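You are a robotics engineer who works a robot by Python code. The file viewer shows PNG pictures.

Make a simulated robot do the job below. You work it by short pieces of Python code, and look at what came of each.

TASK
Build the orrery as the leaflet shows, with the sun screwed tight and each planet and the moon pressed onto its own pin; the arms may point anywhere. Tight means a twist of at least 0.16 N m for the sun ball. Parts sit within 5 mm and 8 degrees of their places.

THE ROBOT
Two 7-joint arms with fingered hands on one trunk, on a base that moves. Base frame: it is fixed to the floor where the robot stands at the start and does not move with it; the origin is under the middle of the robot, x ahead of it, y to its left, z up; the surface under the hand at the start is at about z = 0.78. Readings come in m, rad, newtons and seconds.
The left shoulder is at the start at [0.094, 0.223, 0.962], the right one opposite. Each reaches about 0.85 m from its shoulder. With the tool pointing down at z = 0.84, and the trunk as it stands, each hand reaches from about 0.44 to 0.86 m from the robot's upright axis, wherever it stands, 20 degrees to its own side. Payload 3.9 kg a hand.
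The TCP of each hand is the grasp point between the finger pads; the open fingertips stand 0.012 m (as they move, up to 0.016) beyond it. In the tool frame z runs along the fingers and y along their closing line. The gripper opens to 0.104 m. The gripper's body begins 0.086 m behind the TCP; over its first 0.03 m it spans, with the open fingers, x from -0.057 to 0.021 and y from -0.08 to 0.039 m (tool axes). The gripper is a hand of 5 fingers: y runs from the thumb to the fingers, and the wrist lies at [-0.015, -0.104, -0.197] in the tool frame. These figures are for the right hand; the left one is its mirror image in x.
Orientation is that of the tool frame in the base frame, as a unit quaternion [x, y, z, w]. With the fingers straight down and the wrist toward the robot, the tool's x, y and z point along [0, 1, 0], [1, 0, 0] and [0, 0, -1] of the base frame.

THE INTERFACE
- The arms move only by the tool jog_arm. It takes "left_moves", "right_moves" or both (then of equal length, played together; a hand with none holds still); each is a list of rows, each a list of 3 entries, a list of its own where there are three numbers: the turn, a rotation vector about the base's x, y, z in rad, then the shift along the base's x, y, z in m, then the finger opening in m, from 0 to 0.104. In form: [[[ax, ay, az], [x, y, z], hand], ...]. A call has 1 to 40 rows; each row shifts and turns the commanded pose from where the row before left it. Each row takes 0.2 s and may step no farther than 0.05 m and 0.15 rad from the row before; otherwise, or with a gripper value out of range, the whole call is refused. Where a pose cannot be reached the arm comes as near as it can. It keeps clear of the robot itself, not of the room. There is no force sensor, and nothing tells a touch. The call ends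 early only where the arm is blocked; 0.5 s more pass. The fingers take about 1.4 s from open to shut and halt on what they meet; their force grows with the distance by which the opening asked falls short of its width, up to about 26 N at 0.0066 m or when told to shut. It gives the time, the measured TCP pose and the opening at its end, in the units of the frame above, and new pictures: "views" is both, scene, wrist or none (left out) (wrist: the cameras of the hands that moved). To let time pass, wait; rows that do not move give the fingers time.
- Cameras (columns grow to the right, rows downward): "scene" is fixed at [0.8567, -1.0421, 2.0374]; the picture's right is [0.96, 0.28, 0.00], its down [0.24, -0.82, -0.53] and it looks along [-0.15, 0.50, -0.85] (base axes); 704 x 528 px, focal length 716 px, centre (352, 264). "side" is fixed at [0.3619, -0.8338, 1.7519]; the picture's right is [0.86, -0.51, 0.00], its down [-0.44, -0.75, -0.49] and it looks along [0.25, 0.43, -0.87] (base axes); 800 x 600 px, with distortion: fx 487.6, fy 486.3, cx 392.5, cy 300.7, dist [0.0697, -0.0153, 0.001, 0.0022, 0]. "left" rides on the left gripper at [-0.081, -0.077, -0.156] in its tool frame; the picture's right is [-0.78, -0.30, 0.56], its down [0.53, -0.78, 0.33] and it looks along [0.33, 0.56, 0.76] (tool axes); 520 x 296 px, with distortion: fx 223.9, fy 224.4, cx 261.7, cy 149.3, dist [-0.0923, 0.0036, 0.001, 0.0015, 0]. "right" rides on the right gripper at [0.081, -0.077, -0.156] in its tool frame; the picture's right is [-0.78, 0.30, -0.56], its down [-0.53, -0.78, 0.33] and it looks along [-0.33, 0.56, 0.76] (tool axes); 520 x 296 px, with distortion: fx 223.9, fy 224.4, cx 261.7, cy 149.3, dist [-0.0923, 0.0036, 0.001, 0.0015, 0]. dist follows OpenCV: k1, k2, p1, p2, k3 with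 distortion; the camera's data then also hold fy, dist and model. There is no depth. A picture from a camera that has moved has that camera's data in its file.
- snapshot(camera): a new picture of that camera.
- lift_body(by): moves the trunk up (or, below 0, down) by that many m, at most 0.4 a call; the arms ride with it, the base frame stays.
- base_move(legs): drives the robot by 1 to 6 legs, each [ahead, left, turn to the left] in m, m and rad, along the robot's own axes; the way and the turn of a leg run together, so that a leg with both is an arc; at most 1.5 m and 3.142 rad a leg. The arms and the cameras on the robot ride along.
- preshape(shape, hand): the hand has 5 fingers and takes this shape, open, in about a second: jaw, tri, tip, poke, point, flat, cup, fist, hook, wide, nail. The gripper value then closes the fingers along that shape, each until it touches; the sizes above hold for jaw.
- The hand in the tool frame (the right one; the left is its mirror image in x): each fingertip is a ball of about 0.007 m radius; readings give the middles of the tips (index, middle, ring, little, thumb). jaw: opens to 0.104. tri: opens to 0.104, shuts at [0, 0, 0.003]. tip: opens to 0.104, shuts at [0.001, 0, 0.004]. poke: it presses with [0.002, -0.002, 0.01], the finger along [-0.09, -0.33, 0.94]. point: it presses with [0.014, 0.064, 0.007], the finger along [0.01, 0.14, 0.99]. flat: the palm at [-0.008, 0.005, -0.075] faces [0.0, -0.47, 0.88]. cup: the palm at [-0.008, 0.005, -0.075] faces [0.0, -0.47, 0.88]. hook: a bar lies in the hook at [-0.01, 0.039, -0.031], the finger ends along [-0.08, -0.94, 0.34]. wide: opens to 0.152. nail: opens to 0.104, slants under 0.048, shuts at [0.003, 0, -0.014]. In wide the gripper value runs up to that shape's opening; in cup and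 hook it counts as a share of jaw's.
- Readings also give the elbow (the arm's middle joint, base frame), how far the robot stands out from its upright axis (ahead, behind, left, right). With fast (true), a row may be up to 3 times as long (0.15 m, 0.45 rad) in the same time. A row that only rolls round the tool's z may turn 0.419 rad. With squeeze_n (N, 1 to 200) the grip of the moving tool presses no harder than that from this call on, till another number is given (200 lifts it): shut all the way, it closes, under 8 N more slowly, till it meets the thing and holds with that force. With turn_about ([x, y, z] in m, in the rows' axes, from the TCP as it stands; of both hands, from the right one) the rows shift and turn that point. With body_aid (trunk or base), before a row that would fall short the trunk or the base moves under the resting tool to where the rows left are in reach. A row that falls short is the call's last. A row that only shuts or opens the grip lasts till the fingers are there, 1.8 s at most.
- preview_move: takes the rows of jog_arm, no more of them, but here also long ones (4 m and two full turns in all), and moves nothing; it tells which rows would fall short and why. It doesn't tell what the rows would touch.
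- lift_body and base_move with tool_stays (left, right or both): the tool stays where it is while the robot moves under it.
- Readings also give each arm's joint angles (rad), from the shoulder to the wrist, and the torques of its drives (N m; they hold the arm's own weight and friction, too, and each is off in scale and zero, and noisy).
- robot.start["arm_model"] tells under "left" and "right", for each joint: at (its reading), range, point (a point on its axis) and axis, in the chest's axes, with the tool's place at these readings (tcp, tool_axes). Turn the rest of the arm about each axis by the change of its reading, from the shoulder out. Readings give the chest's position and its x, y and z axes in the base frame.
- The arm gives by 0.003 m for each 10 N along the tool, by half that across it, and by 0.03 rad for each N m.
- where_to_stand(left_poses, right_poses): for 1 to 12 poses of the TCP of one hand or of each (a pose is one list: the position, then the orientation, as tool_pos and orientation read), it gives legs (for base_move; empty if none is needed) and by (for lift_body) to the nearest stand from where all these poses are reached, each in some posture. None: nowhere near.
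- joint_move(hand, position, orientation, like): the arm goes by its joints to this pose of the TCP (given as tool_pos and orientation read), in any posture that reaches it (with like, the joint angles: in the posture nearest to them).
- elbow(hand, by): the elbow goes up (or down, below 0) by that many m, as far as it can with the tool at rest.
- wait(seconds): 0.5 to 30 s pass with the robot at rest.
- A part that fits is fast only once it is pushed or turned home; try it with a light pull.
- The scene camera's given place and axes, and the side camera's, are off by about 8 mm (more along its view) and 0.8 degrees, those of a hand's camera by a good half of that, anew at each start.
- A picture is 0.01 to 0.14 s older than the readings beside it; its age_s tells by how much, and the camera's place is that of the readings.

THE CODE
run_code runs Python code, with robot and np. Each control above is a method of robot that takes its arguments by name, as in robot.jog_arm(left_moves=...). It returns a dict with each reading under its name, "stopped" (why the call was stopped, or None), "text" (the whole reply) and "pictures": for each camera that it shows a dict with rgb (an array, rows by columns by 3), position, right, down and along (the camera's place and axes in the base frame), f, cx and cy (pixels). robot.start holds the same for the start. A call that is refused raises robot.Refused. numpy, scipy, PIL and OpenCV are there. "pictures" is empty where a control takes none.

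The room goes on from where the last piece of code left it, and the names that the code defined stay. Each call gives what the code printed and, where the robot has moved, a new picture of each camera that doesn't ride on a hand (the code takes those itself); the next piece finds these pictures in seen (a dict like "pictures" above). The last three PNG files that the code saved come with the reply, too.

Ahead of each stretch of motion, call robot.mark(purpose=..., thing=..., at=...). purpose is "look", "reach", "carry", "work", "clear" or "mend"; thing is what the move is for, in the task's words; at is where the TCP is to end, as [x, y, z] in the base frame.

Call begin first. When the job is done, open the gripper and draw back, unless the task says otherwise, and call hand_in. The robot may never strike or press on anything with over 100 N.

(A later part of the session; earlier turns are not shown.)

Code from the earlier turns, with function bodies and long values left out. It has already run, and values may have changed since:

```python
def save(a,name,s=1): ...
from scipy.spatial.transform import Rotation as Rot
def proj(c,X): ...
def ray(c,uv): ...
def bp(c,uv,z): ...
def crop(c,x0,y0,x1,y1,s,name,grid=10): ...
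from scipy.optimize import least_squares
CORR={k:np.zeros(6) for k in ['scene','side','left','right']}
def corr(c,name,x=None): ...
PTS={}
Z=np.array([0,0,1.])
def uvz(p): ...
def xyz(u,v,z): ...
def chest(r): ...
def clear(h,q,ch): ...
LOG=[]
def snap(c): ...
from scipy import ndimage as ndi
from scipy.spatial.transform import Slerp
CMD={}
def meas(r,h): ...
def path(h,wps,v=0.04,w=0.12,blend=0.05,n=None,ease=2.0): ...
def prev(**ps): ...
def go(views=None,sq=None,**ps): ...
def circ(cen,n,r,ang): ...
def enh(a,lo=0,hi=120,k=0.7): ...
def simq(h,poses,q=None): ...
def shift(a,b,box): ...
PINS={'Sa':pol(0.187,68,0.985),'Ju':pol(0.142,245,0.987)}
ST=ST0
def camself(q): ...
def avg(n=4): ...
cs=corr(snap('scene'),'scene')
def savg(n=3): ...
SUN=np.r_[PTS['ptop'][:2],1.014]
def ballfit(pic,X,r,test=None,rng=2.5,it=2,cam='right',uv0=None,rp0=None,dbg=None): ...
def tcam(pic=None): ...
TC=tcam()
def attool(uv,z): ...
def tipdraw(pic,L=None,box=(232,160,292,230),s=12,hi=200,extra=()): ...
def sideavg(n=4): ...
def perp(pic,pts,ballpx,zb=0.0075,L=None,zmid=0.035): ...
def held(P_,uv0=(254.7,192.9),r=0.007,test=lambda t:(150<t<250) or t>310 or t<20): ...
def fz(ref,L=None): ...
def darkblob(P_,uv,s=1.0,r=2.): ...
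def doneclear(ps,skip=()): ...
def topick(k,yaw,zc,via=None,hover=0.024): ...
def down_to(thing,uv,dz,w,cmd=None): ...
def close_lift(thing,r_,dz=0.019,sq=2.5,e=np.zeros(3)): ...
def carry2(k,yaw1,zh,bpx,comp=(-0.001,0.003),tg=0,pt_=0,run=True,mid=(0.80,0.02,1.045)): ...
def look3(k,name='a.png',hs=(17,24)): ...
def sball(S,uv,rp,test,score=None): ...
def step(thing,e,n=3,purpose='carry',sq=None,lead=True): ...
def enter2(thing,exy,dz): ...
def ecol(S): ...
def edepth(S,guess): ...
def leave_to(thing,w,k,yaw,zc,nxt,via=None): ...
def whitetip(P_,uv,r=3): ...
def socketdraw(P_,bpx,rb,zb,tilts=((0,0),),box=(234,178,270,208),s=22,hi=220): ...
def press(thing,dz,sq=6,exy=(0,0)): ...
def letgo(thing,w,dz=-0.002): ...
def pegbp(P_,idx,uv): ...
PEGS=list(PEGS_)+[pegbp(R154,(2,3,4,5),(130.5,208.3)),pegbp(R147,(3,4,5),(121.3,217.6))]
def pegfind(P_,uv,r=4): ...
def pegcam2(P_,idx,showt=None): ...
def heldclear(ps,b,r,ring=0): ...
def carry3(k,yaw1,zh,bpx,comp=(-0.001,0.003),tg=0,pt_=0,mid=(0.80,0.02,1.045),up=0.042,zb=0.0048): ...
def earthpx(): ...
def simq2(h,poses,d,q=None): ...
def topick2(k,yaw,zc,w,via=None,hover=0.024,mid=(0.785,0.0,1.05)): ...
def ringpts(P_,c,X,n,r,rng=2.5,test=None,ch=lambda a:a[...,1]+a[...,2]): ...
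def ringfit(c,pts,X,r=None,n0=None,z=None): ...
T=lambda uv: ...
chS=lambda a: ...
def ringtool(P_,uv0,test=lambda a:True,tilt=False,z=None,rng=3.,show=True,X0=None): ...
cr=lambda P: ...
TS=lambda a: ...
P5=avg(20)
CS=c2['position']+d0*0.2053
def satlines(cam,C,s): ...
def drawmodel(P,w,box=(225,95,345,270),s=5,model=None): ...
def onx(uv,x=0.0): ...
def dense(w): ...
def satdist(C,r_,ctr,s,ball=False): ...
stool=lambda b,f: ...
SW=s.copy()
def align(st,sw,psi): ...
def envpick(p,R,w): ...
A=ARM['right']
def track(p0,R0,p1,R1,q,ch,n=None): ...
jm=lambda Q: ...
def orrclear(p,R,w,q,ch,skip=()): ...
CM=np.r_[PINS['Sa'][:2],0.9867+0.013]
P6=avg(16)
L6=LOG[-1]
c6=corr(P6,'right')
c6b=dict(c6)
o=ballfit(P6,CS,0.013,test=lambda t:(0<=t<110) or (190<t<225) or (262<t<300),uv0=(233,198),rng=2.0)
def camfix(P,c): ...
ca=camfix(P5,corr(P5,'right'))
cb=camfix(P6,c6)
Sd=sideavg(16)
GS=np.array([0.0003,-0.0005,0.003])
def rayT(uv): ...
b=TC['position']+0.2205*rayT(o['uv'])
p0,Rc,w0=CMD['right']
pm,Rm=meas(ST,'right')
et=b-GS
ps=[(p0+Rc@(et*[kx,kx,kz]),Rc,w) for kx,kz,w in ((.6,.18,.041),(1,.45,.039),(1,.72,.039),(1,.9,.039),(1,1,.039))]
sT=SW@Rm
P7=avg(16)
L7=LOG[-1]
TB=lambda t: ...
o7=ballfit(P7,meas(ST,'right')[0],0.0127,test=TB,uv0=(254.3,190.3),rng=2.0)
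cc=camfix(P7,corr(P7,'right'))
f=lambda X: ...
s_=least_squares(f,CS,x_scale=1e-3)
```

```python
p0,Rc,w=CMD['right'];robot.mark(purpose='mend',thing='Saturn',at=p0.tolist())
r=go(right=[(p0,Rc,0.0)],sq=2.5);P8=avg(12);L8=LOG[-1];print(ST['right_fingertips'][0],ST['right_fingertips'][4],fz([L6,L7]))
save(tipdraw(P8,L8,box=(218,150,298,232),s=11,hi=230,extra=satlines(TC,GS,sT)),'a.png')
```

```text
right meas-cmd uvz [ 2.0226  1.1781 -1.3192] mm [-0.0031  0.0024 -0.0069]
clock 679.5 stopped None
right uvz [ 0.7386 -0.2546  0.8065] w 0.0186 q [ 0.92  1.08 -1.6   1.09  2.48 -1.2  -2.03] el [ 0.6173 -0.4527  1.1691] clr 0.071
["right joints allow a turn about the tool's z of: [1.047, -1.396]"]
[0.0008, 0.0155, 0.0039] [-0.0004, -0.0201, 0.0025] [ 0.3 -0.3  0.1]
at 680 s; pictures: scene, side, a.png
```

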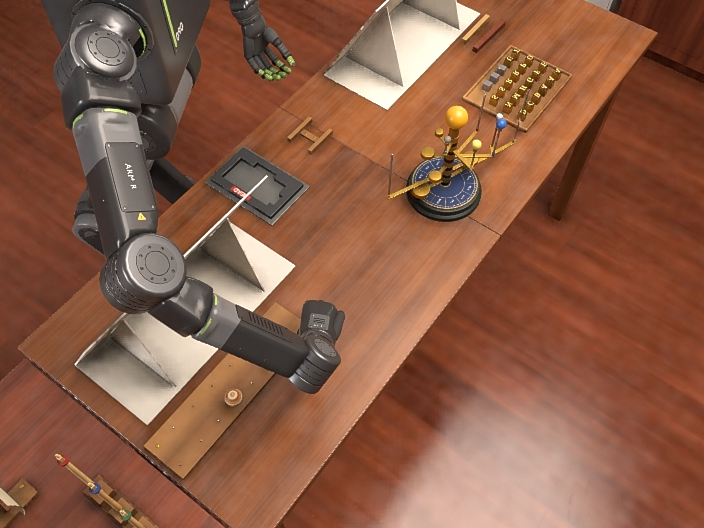

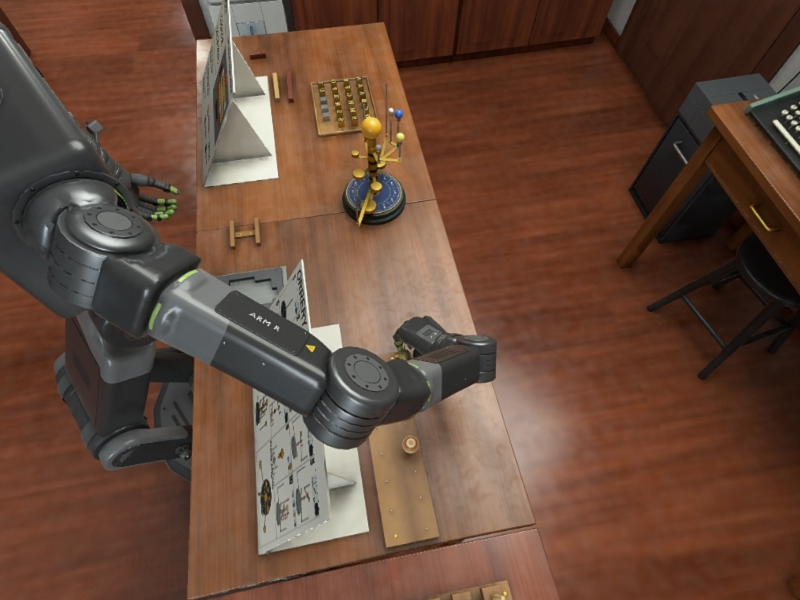

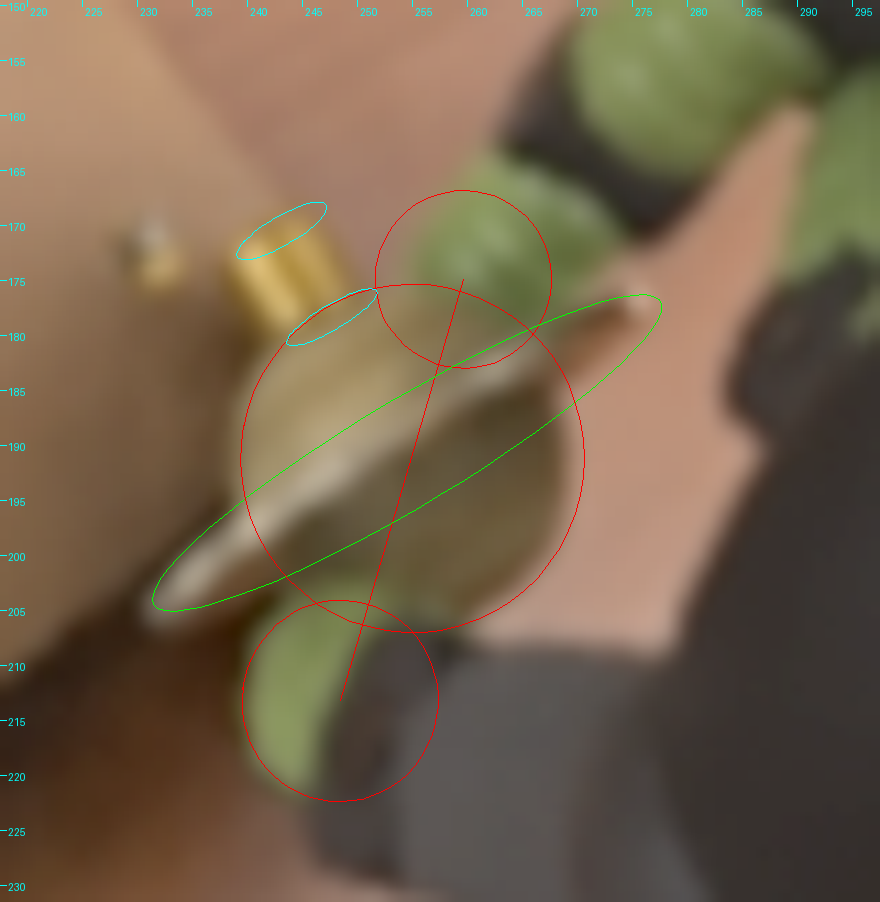

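```python
p0,Rc,w=CMD['right'];e=xyz(0.002,0,0.010);robot.mark(purpose='carry',thing='Saturn',at=(p0+e).tolist())
r=go(right=[(p0+e*k,Rc,0.0) for k in (.12,.35,.68,1)]);P9=avg(16);L9=LOG[-1];print(ST['right_fingertips'][0],ST['right_fingertips'][4],fz([L6,L7]))
print(shift(P8,P9,(243,180,266,202)))
save(np.hstack([cr(P8),cr(P9)]),'a.png')
```

```text
right meas-cmd uvz [-0.2259  2.1519 -1.1192] mm [-0.0031  0.0024 -0.0069]
clock 680.7 stopped None
right uvz [ 0.7383 -0.2537  0.8167] w 0.0182 q [ 0.93  1.1  -1.59  1.12  2.47 -1.21 -2.01] el [ 0.6168 -0.4569  1.176 ] clr 0.075
["right joints allow a turn about the tool's z of: [1.047, -1.571]"]
[0.0008, 0.0155, 0.0039] [-0.0004, -0.0201, 0.0025] [ 0.2  0.5 -1.1]
[-0.5119  0.5855]
at 681 s; pictures: scene, side, a.png
```

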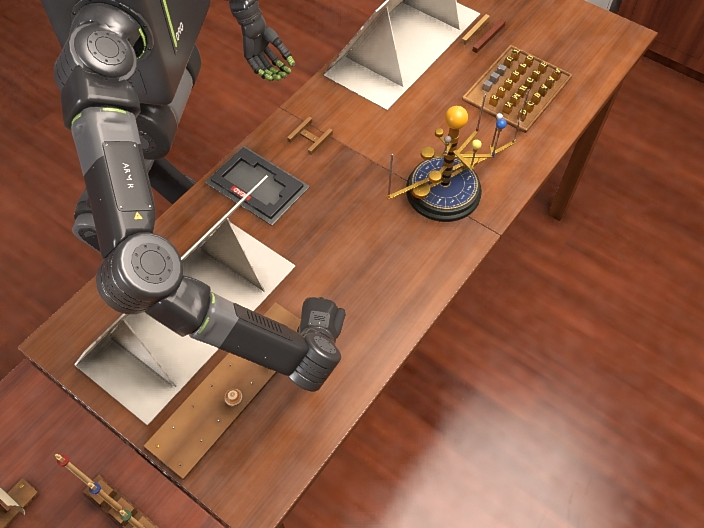

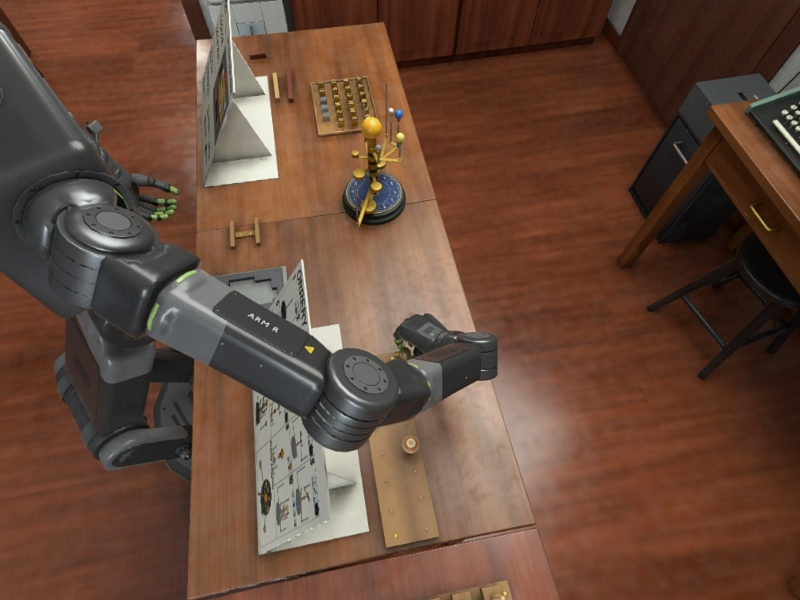

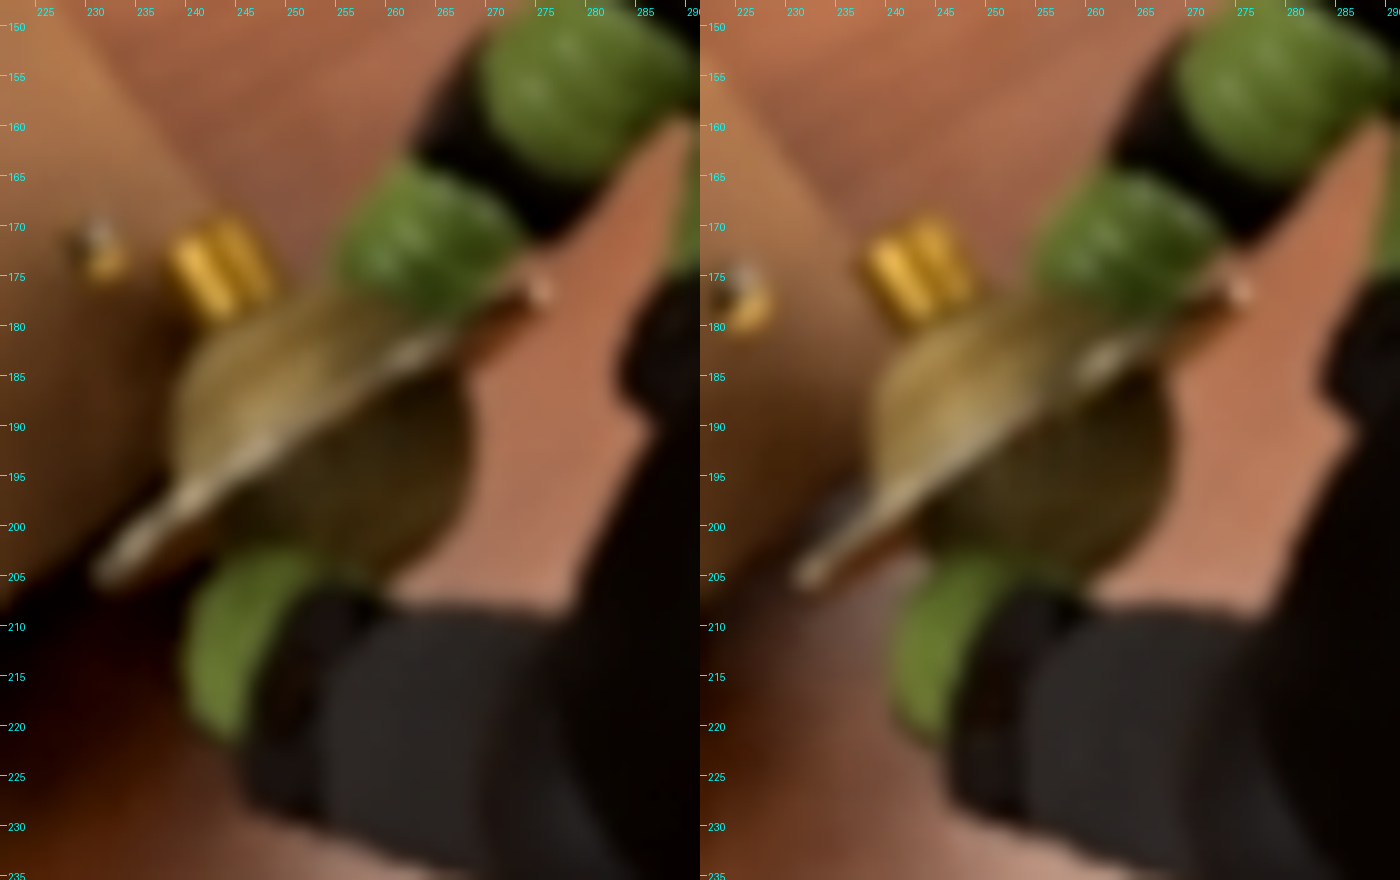

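```python
def ridge(P,xs,y0,slope,half=2.2):
    a=ndi.gaussian_filter(P['rgb'].astype(float)[...,2],.5);o_=[]
    for x in xs:
        yy=y0+slope*(x-xs[0])+np.linspace(-half,half,89);v=ndi.map_coordinates(a,[yy,np.full_like(yy,x)],order=3);v=v-np.linspace(v[0],v[-1],len(v));o_.append((x,yy[v.argmax()]))
    return np.array(o_)
def satfit(P,bpx,sock,rid,zb=0.0033,s0=None,name='a.png'):
    b=attool(np.array(bpx,float),zb);s0=sT if s0 is None else s0;e1=np.cross(s0,[0,0,1.]);e1/=np.linalg.norm(e1);e2=np.cross(s0,e1)
    un=lambda x:(s0+x[0]*e1+x[1]*e2)/np.linalg.norm(s0+x[0]*e1+x[1]*e2)
    def f(x):
        s=un(x);Pc=circ(b,s,0.0221,np.linspace(0,2*np.pi,1440));Pc=Pc[(Pc-b)@(TC['position']-b)>0];uv=proj(TC,Pc);i=np.argsort(uv[:,0]);uv=uv[i]
        return np.r_[2*(proj(TC,b+s*0.0205)[0]-sock),np.interp(rid[:,0],uv[:,0],uv[:,1])-rid[:,1]]
    s_=least_squares(f,[0,0],loss='soft_l1',f_scale=.4,diff_step=1e-3,x_scale=.01);s=un(s_.x)
    print('b',(b*1000).round(1),'s',s.round(3),'beta',np.degrees(np.arccos(s[1])).round(1),'phi',np.degrees(np.arctan2(s[0],s[2])).round(1),s_.fun.round(1))
    save(tipdraw(P,LOG[-1],box=(222,158,286,214),s=15,hi=230,extra=satlines(TC,b,s)+[(np.array([q_-[.15,0],q_+[.15,0]]),(0,0,255)) for q_ in rid]),name);return b,s
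o9=ballfit(P9,meas(ST,'right')[0],0.0127,test=lambda t:(0<=t<55) or (175<t<218) or t>345,uv0=(253.8,191.8),rng=1.6);print(o9 and (o9['uv'],o9['n'],o9['al']))
rid=ridge(P9,np.arange(238,268,2.),199.6,-0.645)
bS,sS=satfit(P9,(253.9,191.9),np.array([241.2,171.4]),rid)
```

```text
(array([253.9666, 191.7969]), 19, 0.06745285349917574)
b [ 0.9 -1.6  3.3] s [0.781 0.594 0.193] beta 53.6 phi 76.1 [-0.5 -0.2  0.   0.  -0.  -0.2 -0.1 -0.2  0.   0.   0.  -0.1  0.1  0.2  0.1 -0.   0. ]
at 681 s; pictures: a.png
```

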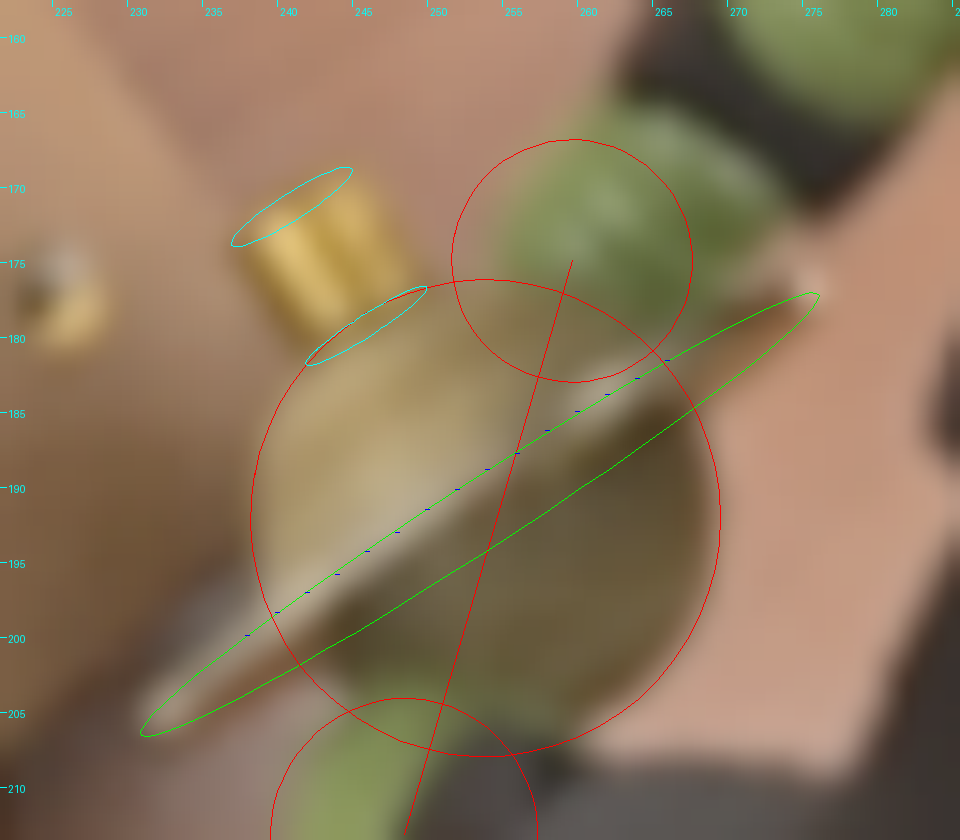

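```python
def placeR(s_t,az):
    """rotation that points s_t down, with the fingers toward azimuth az (deg from u)"""
    R=align(s_t,-Z,0);z=uvz(R[:,2]);return Rot.from_rotvec(Z*(np.radians(az)-np.arctan2(z[1],z[0]))).as_matrix()@R
ch0=chest(ST);qn=np.array(ST['right_joint angles']);pn,Rn,_=CMD['right']
for az in (12,6,0,-6,-12):
    R=placeR(sS,az);p=CM-R@bS-[0,0,.004]
    for dv in (0.08,0.10,0.12):
        ch=(ch0[0]+xyz(0,dv,0),ch0[1]);q,e=A.ik(p,R,ch,[1.4,-0.1,-1.9,1.0,0.5,-0.9,-0.5]);sh=A.fk(q,ch)[2]
        print(az,dv,'e',round(e,4),'oc',orrclear(p,R,0.037,q,ch,skip=('pSa',)),'cl',round(clear('right',q,ch),3),'cam',round(camself(q),3),'sw',np.linalg.norm(sh[5]-sh[1]).round(3),q.round(2))
    print('   rot',np.degrees(Rot.from_matrix(R@Rn.T).magnitude()).round(0),'cam',uvz(p+R@TC['position']).round(3))
```

```text
12 0.08 e 0.0001 oc (0.026182694798177066, 'pMa') cl 0.135 cam 0.108 sw 0.554 [ 1.41  0.02 -1.9   1.13  0.4  -0.76 -0.45]
12 0.1 e 0.0 oc (0.02621674730952537, 'pMa') cl 0.135 cam 0.108 sw 0.538 [ 1.43  0.08 -1.91  1.23  0.37 -0.78 -0.41]
12 0.12 e 0.0 oc (0.02621658966631766, 'pMa') cl 0.136 cam 0.108 sw 0.522 [ 1.44  0.14 -1.92  1.32  0.34 -0.81 -0.38]
   rot 90.0 cam [0.679 0.231 1.011]
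6 0.08 e 0.0 oc (0.0329476426350324, 'pMa') cl 0.119 cam 0.108 sw 0.563 [ 1.4  -0.04 -1.89  1.06  0.41 -0.85 -0.41]
6 0.1 e 0.0001 oc (0.0329476426350324, 'pMa') cl 0.12 cam 0.108 sw 0.547 [ 1.41  0.02 -1.9   1.17  0.39 -0.88 -0.38]
6 0.12 e 0.0 oc (0.0329476426350324, 'pMa') cl 0.12 cam 0.108 sw 0.531 [ 1.43  0.09 -1.91  1.27  0.36 -0.91 -0.35]
   rot 90.0 cam [0.666 0.245 1.011]
0 0.08 e 0.0 oc (0.03458813610303243, 'pMa') cl 0.106 cam 0.108 sw 0.575 [ 1.39 -0.11 -1.88  0.98  0.43 -0.93 -0.39]
0 0.1 e 0.0 oc (0.03458813610303243, 'pMa') cl 0.107 cam 0.108 sw 0.558 [ 1.4  -0.04 -1.89  1.1   0.41 -0.97 -0.35]
0 0.12 e 0.0001 oc (0.03458813610303243, 'pMa') cl 0.107 cam 0.108 sw 0.542 [ 1.41  0.03 -1.9   1.21  0.38 -1.   -0.32]
   rot 89.0 cam [0.654 0.261 1.011]
-6 0.08 e 0.0001 oc (0.03717151017066678, 'pMa') cl 0.097 cam 0.108 sw 0.588 [ 1.37 -0.18 -1.87  0.87  0.45 -1.   -0.37]
-6 0.1 e 0.0001 oc (0.03717151017066678, 'pMa') cl 0.098 cam 0.108 sw 0.571 [ 1.38 -0.11 -1.88  1.01  0.43 -1.04 -0.33]
-6 0.12 e 0.0002 oc (0.03717151017066678, 'pMa') cl 0.098 cam 0.108 sw 0.554 [ 1.4  -0.04 -1.88  1.13  0.41 -1.08 -0.29]
   rot 89.0 cam [0.644 0.278 1.011]
-12 0.08 e 0.0 oc (0.04054813418276076, 'pMa') cl 0.092 cam 0.108 sw 0.604 [ 1.35 -0.27 -1.86  0.72  0.47 -1.04 -0.37]
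-12 0.1 e 0.0 oc (0.04054813418276076, 'pMa') cl 0.092 cam 0.108 sw 0.586 [ 1.36 -0.18 -1.86  0.89  0.45 -1.1  -0.32]
-12 0.12 e 0.0 oc (0.04054813418276076, 'pMa') cl 0.093 cam 0.108 sw 0.569 [ 1.38 -0.1  -1.87  1.02  0.43 -1.15 -0.28]
   rot 90.0 cam [0.635 0.296 1.011]
at 681 s; pictures: none, as the robot has not moved
```

```python
for az in (10,14,18,22,26):
    R=placeR(sS,az);p=CM-R@bS-[0,0,.004]
    q,e=A.ik(p,R,ch0,[1.4,-0.1,-1.9,1.0,0.5,-0.9,-0.5]);sh=A.fk(q,ch0)[2]
    print(az,'e',round(e,4),'oc',orrclear(p,R,0.037,q,ch0,skip=('pSa',)),orrclear(p,R,0.037,q,ch0,skip=('pSa','pMa')),'cl',round(clear('right',q,ch0),3),'sw',np.linalg.norm(sh[5]-sh[1]).round(3),q.round(2))
def satcarry(az,zh,comp=(0.0015,0.002)):
    R1=placeR(sS,az);pe=np.r_[(PINS['Sa']-R1@bS)[:2],zh]-xyz(*comp,0);sl=Slerp([0,1],Rot.from_matrix([Rn,R1]));f=lambda a:sl(a).as_matrix()
    wp=[(pn+xyz(.004,.004,.04),None,None),(xyz(0.775,-0.13,0.96),f(.2),None),(xyz(0.81,0.05,1.075),f(.6),None),(xyz(0.815,0.22,1.095),f(.93),None),(pe+[0,0,.04],R1,None),(pe,None,None)]
    ps=path('right',wp,v=0.034,w=0.10,blend=0.05,ease=3);Q,cl=simq('right',ps)
    for (p,R,w),q,c_ in zip(ps,Q,cl):
        b=p+R@bS;oc=orrclear(p,R,0.02,q,ch0);hs=min(np.linalg.norm(b-X)-.0225-rr for X,rr in [(SUN,.021)]+[(np.r_[t[:2],0.997],.01) for k,t in PINS.items() if k!='Sa'])
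        print(uvz(p).round(3),'cl %.3f oc %.3f %s held %.3f cam %.3f'%(c_,oc[0],oc[1],hs,camself(q)),q.round(2))
    return ps
ps=satcarry(14,1.03);prev(right=ps+[(ps[-1][0]-[0,0,.035],ps[-1][1],0.0)])
```

```text
10 e 0.0 oc (0.028446995680273597, 'pMa') (0.034705094341393156, 'sun') cl 0.125 sw 0.624 [ 1.32 -0.37 -1.86  0.44  0.63 -0.56 -0.74]
14 e 0.0001 oc (0.021970165055052577, 'sun') (0.021970165055052577, 'sun') cl 0.126 sw 0.617 [ 1.34 -0.3  -1.88  0.55  0.63 -0.53 -0.75]
18 e 0.0001 oc (0.009199444693043027, 'sun') (0.009199444693043027, 'sun') cl 0.123 sw 0.612 [ 1.36 -0.25 -1.9   0.62  0.65 -0.48 -0.77]
22 e 0.0 oc (-0.0035465244747636543, 'sun') (-0.0035465244747636543, 'sun') cl 0.124 sw 0.608 [ 1.38 -0.21 -1.93  0.67  0.7  -0.42 -0.82]
26 e 0.0 oc (-0.016140753266194914, 'sun') (-0.016140753266194914, 'sun') cl 0.126 sw 0.605 [ 1.4  -0.18 -1.98  0.7   0.77 -0.34 -0.87]
[ 0.74  -0.255  0.829] cl 0.079 oc 0.015 table held 0.336 cam 0.085 [ 0.95  1.12 -1.59  1.14  2.47 -1.22 -2.  ]
[ 0.742 -0.252  0.845] cl 0.087 oc 0.032 table held 0.327 cam 0.084 [ 0.98  1.14 -1.59  1.18  2.45 -1.23 -1.96]
[ 0.746 -0.237  0.868] cl 0.098 oc 0.055 table held 0.304 cam 0.085 [ 1.04  1.18 -1.58  1.28  2.41 -1.19 -1.89]
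[ 0.754 -0.209  0.894] cl 0.111 oc 0.081 table held 0.271 cam 0.086 [ 1.11  1.19 -1.58  1.39  2.34 -1.13 -1.8 ]
[ 0.761 -0.184  0.915] cl 0.119 oc 0.103 table held 0.243 cam 0.088 [ 1.16  1.19 -1.57  1.46  2.27 -1.09 -1.72]
[ 0.767 -0.159  0.935] cl 0.127 oc 0.124 table held 0.217 cam 0.089 [ 1.22  1.17 -1.57  1.53  2.21 -1.05 -1.64]
[ 0.773 -0.134  0.955] cl 0.132 oc 0.144 table held 0.191 cam 0.091 [ 1.27  1.15 -1.56  1.57  2.14 -1.02 -1.56]
[ 0.779 -0.108  0.974] cl 0.137 oc 0.140 pJu held 0.167 cam 0.094 [ 1.33  1.12 -1.57  1.63  2.04 -0.97 -1.48]
[ 0.784 -0.081  0.991] cl 0.141 oc 0.123 pJu held 0.145 cam 0.096 [ 1.38  1.09 -1.58  1.69  1.93 -0.92 -1.39]
[ 0.79  -0.054  1.009] cl 0.142 oc 0.110 pJu held 0.127 cam 0.099 [ 1.43  1.04 -1.59  1.72  1.82 -0.89 -1.3 ]
[ 0.795 -0.027  1.026] cl 0.143 oc 0.103 pJu held 0.113 cam 0.100 [ 1.48  0.99 -1.6   1.75  1.7  -0.87 -1.21]
[0.8   0.    1.043] cl 0.146 oc 0.102 pJu held 0.107 cam 0.102 [ 1.52  0.93 -1.61  1.76  1.59 -0.85 -1.12]
[0.805 0.028 1.059] cl 0.153 oc 0.106 pJu held 0.107 cam 0.103 [ 1.55  0.86 -1.63  1.76  1.47 -0.85 -1.05]
[0.809 0.056 1.071] cl 0.160 oc 0.100 sun held 0.102 cam 0.104 [ 1.58  0.78 -1.64  1.76  1.34 -0.84 -0.97]
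[0.811 0.087 1.079] cl 0.168 oc 0.081 sun held 0.087 cam 0.105 [ 1.59  0.7  -1.66  1.74  1.21 -0.84 -0.89]
[0.812 0.118 1.083] cl 0.170 oc 0.063 sun held 0.070 cam 0.106 [ 1.59  0.61 -1.67  1.7   1.07 -0.84 -0.82]
[0.813 0.149 1.087] cl 0.169 oc 0.049 sun held 0.060 cam 0.106 [ 1.58  0.52 -1.69  1.66  0.94 -0.85 -0.76]
[0.814 0.181 1.09 ] cl 0.167 oc 0.043 sun held 0.061 cam 0.107 [ 1.58  0.43 -1.7   1.6   0.82 -0.86 -0.72]
[0.814 0.212 1.092] cl 0.163 oc 0.043 sun held 0.062 cam 0.107 [ 1.56  0.34 -1.71  1.52  0.71 -0.87 -0.69]
[0.813 0.244 1.09 ] cl 0.160 oc 0.052 sun held 0.060 cam 0.107 [ 1.54  0.24 -1.72  1.41  0.66 -0.86 -0.69]
[0.811 0.276 1.085] cl 0.157 oc 0.068 sun held 0.057 cam 0.107 [ 1.53  0.13 -1.73  1.29  0.65 -0.83 -0.71]
[0.809 0.308 1.08 ] cl 0.150 oc 0.060 sun held 0.061 cam 0.107 [ 1.51  0.02 -1.73  1.13  0.64 -0.8  -0.73]
[0.806 0.344 1.071] cl 0.144 oc 0.049 sun held 0.072 cam 0.108 [ 1.48 -0.12 -1.74  0.92  0.65 -0.73 -0.78]
[0.805 0.363 1.057] cl 0.140 oc 0.041 sun held 0.071 cam 0.108 [ 1.44 -0.21 -1.76  0.76  0.64 -0.67 -0.81]
[0.805 0.365 1.041] cl 0.135 oc 0.033 sun held 0.064 cam 0.108 [ 1.41 -0.23 -1.77  0.71  0.62 -0.64 -0.8 ]
[0.805 0.365 1.03 ] cl 0.131 oc 0.027 pSa held 0.059 cam 0.108 [ 1.39 -0.24 -1.78  0.69  0.61 -0.63 -0.79]
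every row is in reach
right fingertips at the last pose, as now bent (base frame): [[0.885, 0.081, 0.983], [0.834, 0.077, 1.014], [0.831, 0.084, 1.029], [0.827, 0.091, 1.041], [0.886, 0.053, 1.005]]
at 681 s; pictures: scene, side
```

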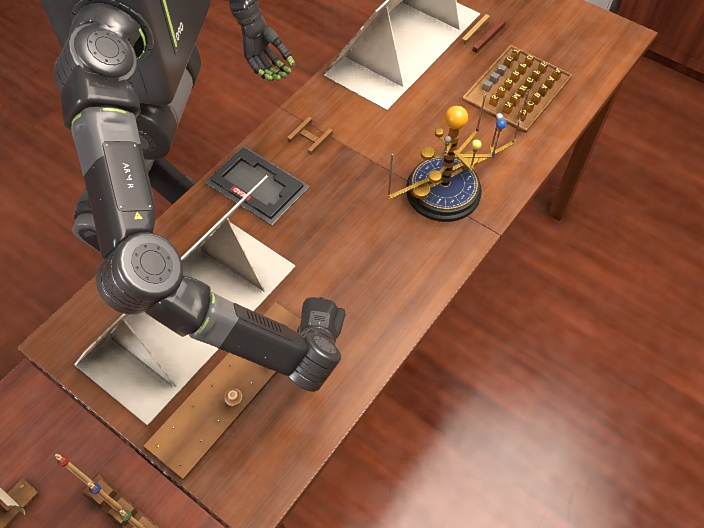

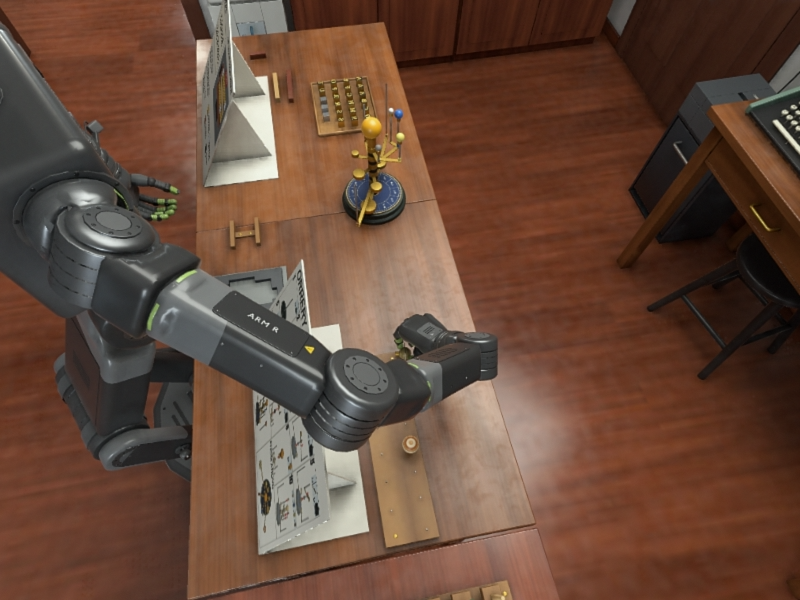

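```python
import io,contextlib
with contextlib.redirect_stdout(io.StringIO()): ps=satcarry(13,1.026)
robot.mark(purpose='carry',thing='Saturn',at=ps[-1][0].tolist())
r=go(right=ps,sq=2.5);Pq=avg(12);Lq0=LOG[-1];print(ST['right_fingertips'][0],ST['right_fingertips'][4])
save(Pq['rgb'],'b.png',2)
save(tipdraw(Pq,Lq0,box=(205,130,290,215),s=11,hi=230,extra=satlines(TC,bS,sS)),'a.png')
S_=savg(10);Sd=sideavg(10);save(np.hstack([np.array(crop(enh(S_,10,230),508,58,546,100,18,None,grid=5)),np.array(crop(enh(Sd,10,220),368,56,406,98,18,None,grid=5))]),'c.png')
```

```text
right meas-cmd uvz [ 1.1299  3.6909 -0.8   ] mm [ 0.0071  0.0032 -0.0056]
clock 687.1 stopped None
right uvz [0.8057 0.3688 1.0252] w 0.0183 q [ 1.34 -0.25 -1.67  0.66  0.52 -0.65 -0.82] el [ 0.5892 -0.0344  1.2024] clr 0.123
["right joints allow a turn about the tool's z of: [1.222, -0.175]"]
[0.0008, 0.0155, 0.0039] [-0.0004, -0.0201, 0.0025]
at 687 s; pictures: scene, side, b.png, a.png, c.png
```

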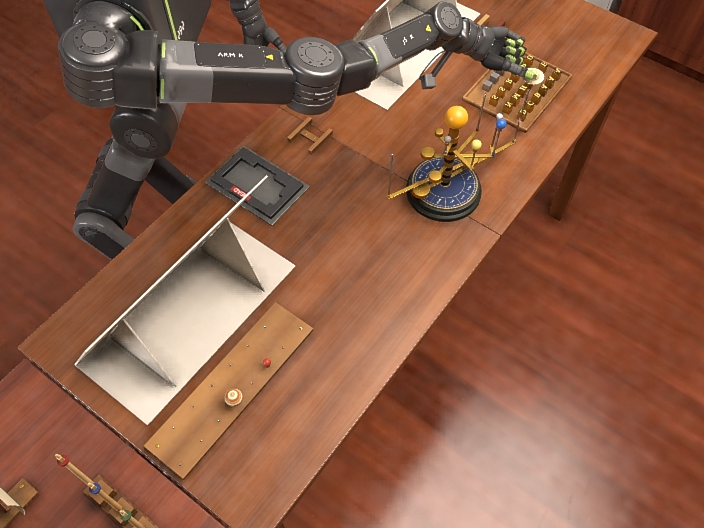

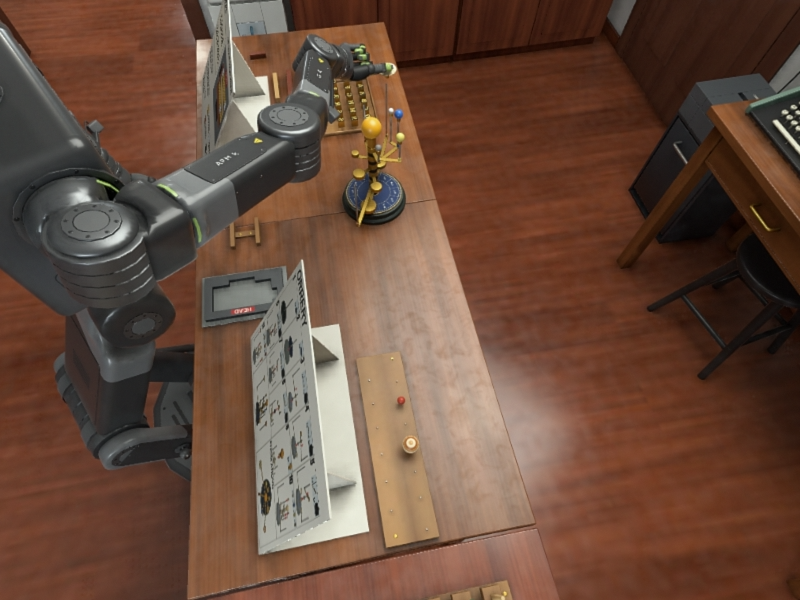

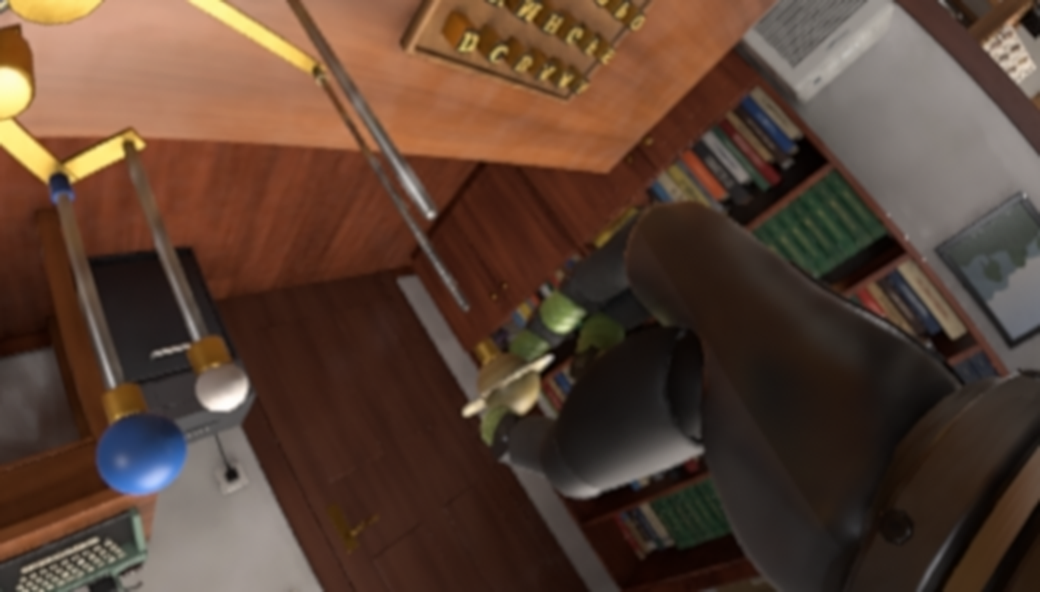

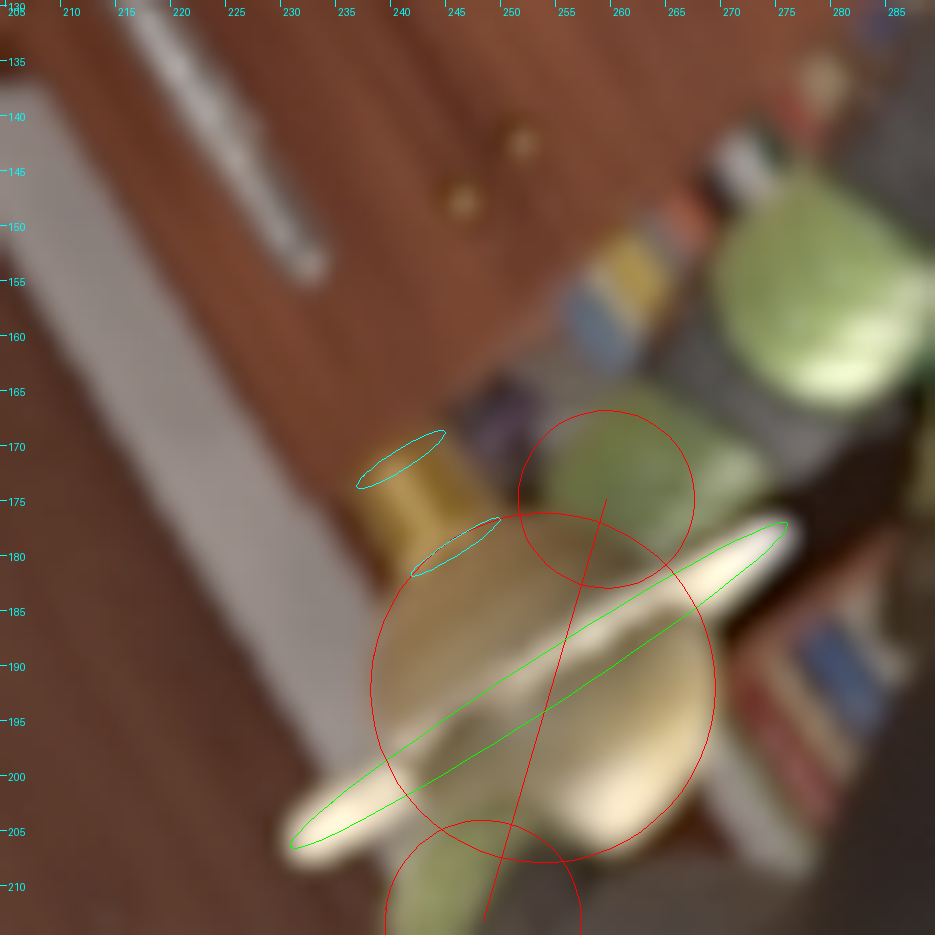

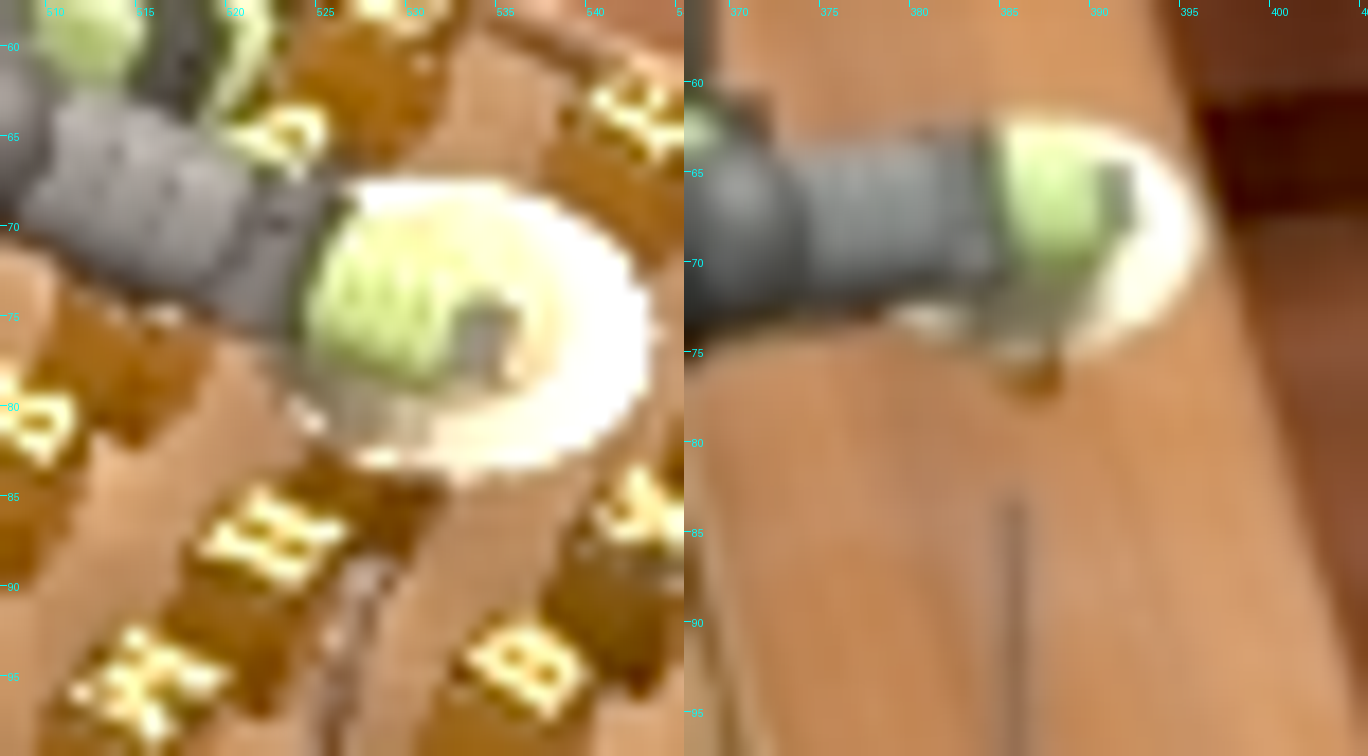

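```python
Pq=avg(20);S_=savg(20);Sd=sideavg(24)
def pinline(P,ys,x0,slope,half=4.5):
    a=P['rgb'].astype(float);sc_=ndi.gaussian_filter((a[...,2]+2)/(a[...,0]+2),.4);o_=[]
    for y in ys:
        xx=x0+slope*(y-ys[0])+np.linspace(-half,half,91);v=ndi.map_coordinates(sc_,[np.full_like(xx,y),xx],order=3);v=v-np.linspace(v[0],v[-1],len(v));w=np.clip(v-0.3*v.max(),0,None);o_.append(((w*xx).sum()/w.sum(),y))
    return np.array(o_)
pl=pinline(Pq,np.arange(130,152,2.),217.6,0.63,half=5.5);pf=np.polyfit(pl[:,1],pl[:,0],1);print(pl.round(1),pf,np.polyval(pf,155))
a=Sd.mean(2);print(a[80:96,382:391].round(0));print((Sd[72:81,382:392,2]).round(0))
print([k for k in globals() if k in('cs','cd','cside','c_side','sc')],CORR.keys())
save(np.hstack([np.array(crop(S_.astype(np.uint8),516,62,548,100,22,None,grid=2)),np.array(crop(enh(Sd,60,200,1),372,58,404,96,22,None,grid=2))]),'c.png')
save(np.array(crop(enh(Pq['rgb'].astype(float),0,150),220,142,260,186,20,None,grid=2)),'a.png')
```

```text
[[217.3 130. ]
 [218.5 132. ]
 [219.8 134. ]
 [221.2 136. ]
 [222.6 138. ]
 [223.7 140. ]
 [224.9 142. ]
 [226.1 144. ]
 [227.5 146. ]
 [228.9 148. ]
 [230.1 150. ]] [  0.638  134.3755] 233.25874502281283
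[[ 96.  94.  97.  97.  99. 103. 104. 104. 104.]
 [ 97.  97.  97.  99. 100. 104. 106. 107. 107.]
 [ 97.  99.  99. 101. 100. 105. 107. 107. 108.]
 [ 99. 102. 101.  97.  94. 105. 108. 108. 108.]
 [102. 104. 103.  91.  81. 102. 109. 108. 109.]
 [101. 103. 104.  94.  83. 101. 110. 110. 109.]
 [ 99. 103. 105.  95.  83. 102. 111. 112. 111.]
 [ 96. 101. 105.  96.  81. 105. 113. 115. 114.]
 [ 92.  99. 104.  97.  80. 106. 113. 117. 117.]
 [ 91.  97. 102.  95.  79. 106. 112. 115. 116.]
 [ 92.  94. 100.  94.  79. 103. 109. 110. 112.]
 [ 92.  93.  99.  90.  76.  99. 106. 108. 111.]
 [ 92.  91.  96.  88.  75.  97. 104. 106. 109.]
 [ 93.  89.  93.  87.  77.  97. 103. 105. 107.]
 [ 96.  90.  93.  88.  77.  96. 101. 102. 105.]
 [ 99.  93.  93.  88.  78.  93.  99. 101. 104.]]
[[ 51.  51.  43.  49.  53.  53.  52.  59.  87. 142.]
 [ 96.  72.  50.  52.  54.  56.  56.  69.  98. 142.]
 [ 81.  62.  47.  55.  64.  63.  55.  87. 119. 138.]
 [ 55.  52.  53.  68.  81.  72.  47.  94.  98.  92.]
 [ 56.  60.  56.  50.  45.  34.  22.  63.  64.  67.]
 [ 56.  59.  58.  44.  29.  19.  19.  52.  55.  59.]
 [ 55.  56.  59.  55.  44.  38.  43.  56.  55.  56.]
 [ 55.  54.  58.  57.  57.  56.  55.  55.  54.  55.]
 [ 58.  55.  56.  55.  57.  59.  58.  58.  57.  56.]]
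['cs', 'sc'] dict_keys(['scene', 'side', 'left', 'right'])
at 687 s; pictures: c.png, a.png
```

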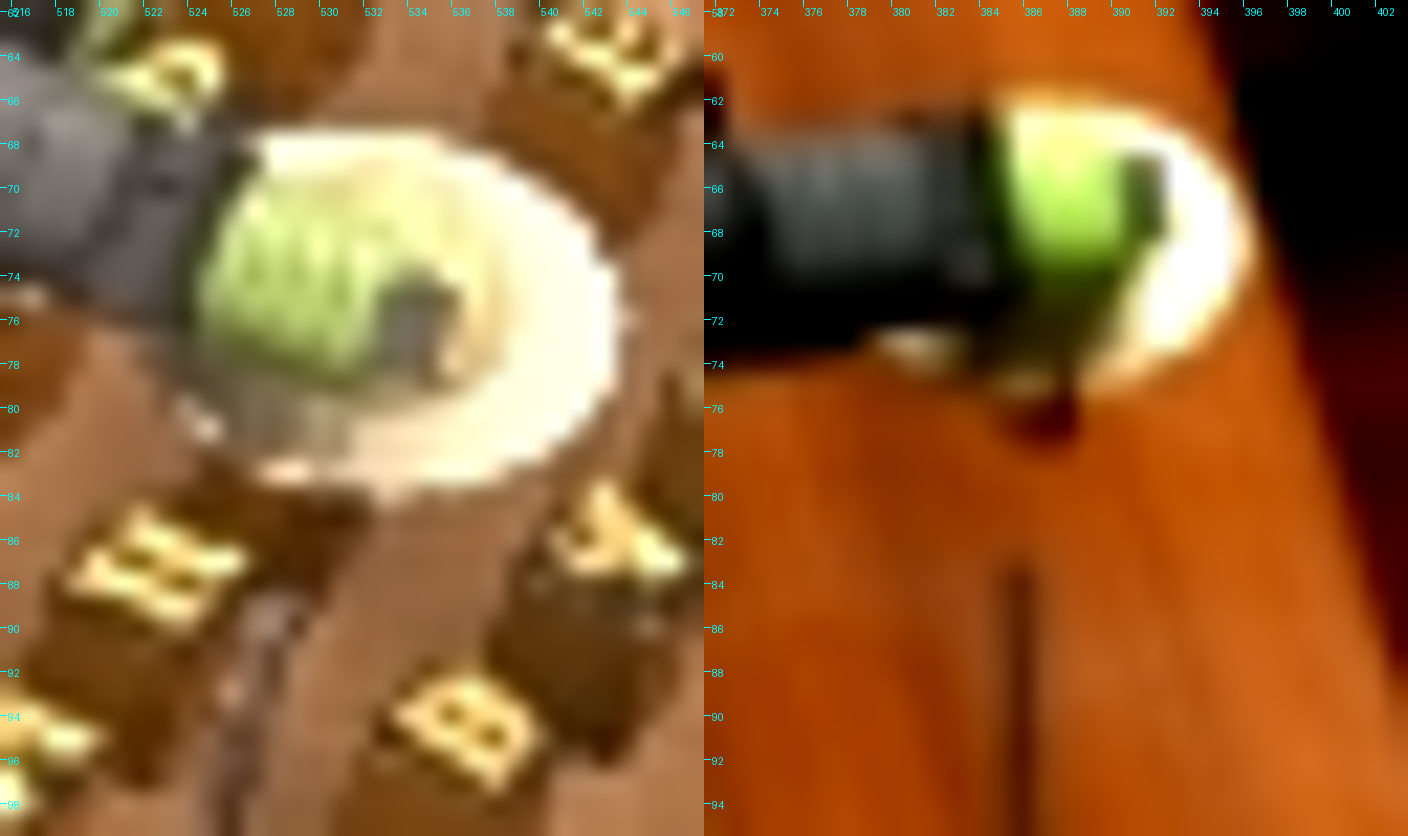

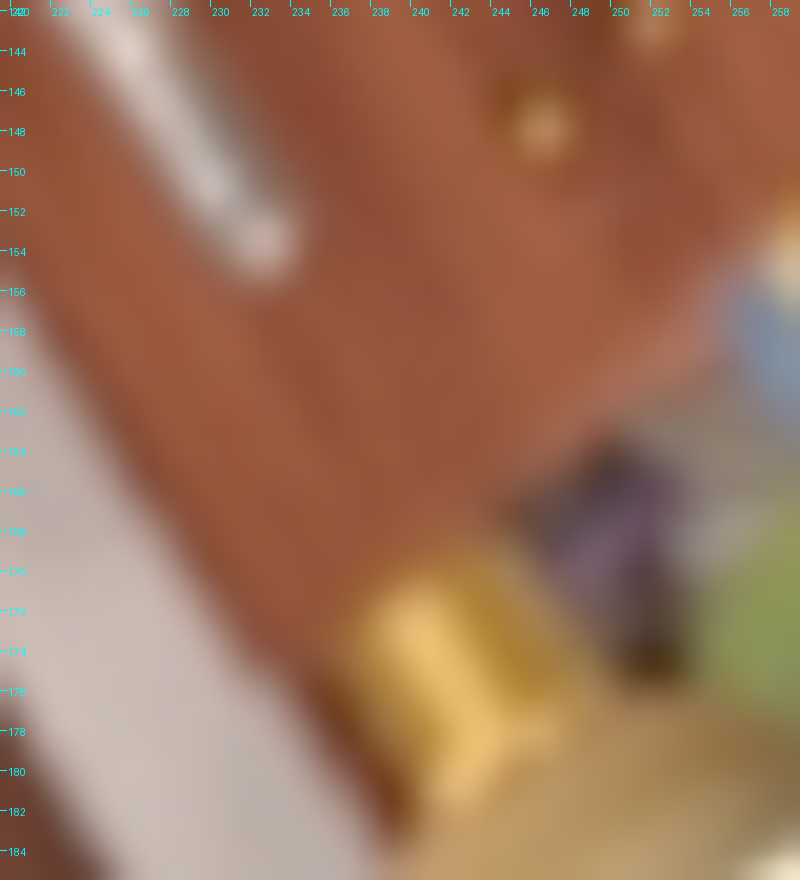

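```python
cdS=corr(snap('side'),'side');XpS=np.r_[PINS['Sa'][:2],0.9867]
def satoff(pinh,sockh,pins,rings,pind,sockd):
    p,R=meas(ST,'right');R=CMD['right'][1];so=bS+sS*0.0205;dS=np.linalg.norm(so-TC['position']);so=TC['position']+dS*rayT(sockh)
    def f(e):
        o=[(proj(TC,so-e@R)[0]-pinh)/0.3]
        if pins is not None: o.append(((proj(cs,XpS+e+[0,0,.0205])-proj(cs,XpS))[0]-(np.array(rings)-pins))/0.3)
        if pind is not None: o.append(((proj(cdS,XpS+e)-proj(cdS,XpS))[0]-(np.array(sockd)-pind))/[.2,.5])
        return np.concatenate(o)
    s_=least_squares(f,[0,0,.01],x_scale=1e-3);C=np.linalg.pinv(s_.jac.T@s_.jac)
    print('e uvz',(uvz(s_.x)*1000).round(1),'res',s_.fun.round(1),'sd',(np.sqrt(np.diag(C))*1000).round(1));return s_.x
e=satoff(np.array([233.3,155.0]),(241.0,171.4),np.array([527.7,89.0]),(532.6,75.6),np.array([385.8,83.2]),(386.9,76.4))
e=satoff(np.array([233.3,155.0]),(241.0,171.4),None,None,np.array([385.8,83.2]),(386.9,76.4))
e=satoff(np.array([233.3,155.0]),(241.0,171.4),np.array([527.7,89.0]),(532.6,75.6),None,None)
print('socket dir',uvz(meas(ST,'right')[1]@sS))
```

```text
e uvz [ 2.5  0.2 15.5] res [-0.9 -0.4  0.4  1.8 -0.4  1.4] sd [0.5 0.4 0.3]
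e uvz [ 2.9  0.6 15.2] res [-0.4 -0.1  0.3  1.4] sd [0.8 0.6 0.4]
e uvz [ 2.3 -0.1 15.5] res [-0.8 -0.2 -0.1  1.8] sd [0.6 0.4 0.3]
socket dir [-0.0032  0.0071 -1.    ]
at 687 s; pictures: none, as the robot has not moved
```

```python
def looksat():
    Pq=avg(16);S_=savg(16);Sd=sideavg(20)
    a=np.array(crop(enh(Pq['rgb'].astype(float),0,170),222,146,262,190,18,None,grid=2));b=np.array(crop(S_.astype(np.uint8),517,66,547,102,22,None,grid=2));c_=np.array(crop(enh(Sd,20,190,1),376,62,400,98,22,None,grid=2))
    save(a,'a.png');save(np.hstack([b,c_]),'b.png');return Pq,S_,Sd
r=step('Saturn',(-2.4,-0.1,-12.3),n=4);Lq1=LOG[-1];Pq,S_,Sd=looksat()
```

```text
right meas-cmd uvz [ 0.5675  1.1144 -2.1   ] mm [ 0.0071  0.0042 -0.0029]
clock 688.1 stopped None
right uvz [0.8028 0.3661 1.0116] w 0.0183 q [ 1.31 -0.26 -1.67  0.65  0.48 -0.64 -0.79] el [ 0.5846 -0.0352  1.1904] clr 0.118
["right joints allow a turn about the tool's z of: [1.222, -0.175]"]
at 688 s; pictures: scene, side, a.png, b.png
```

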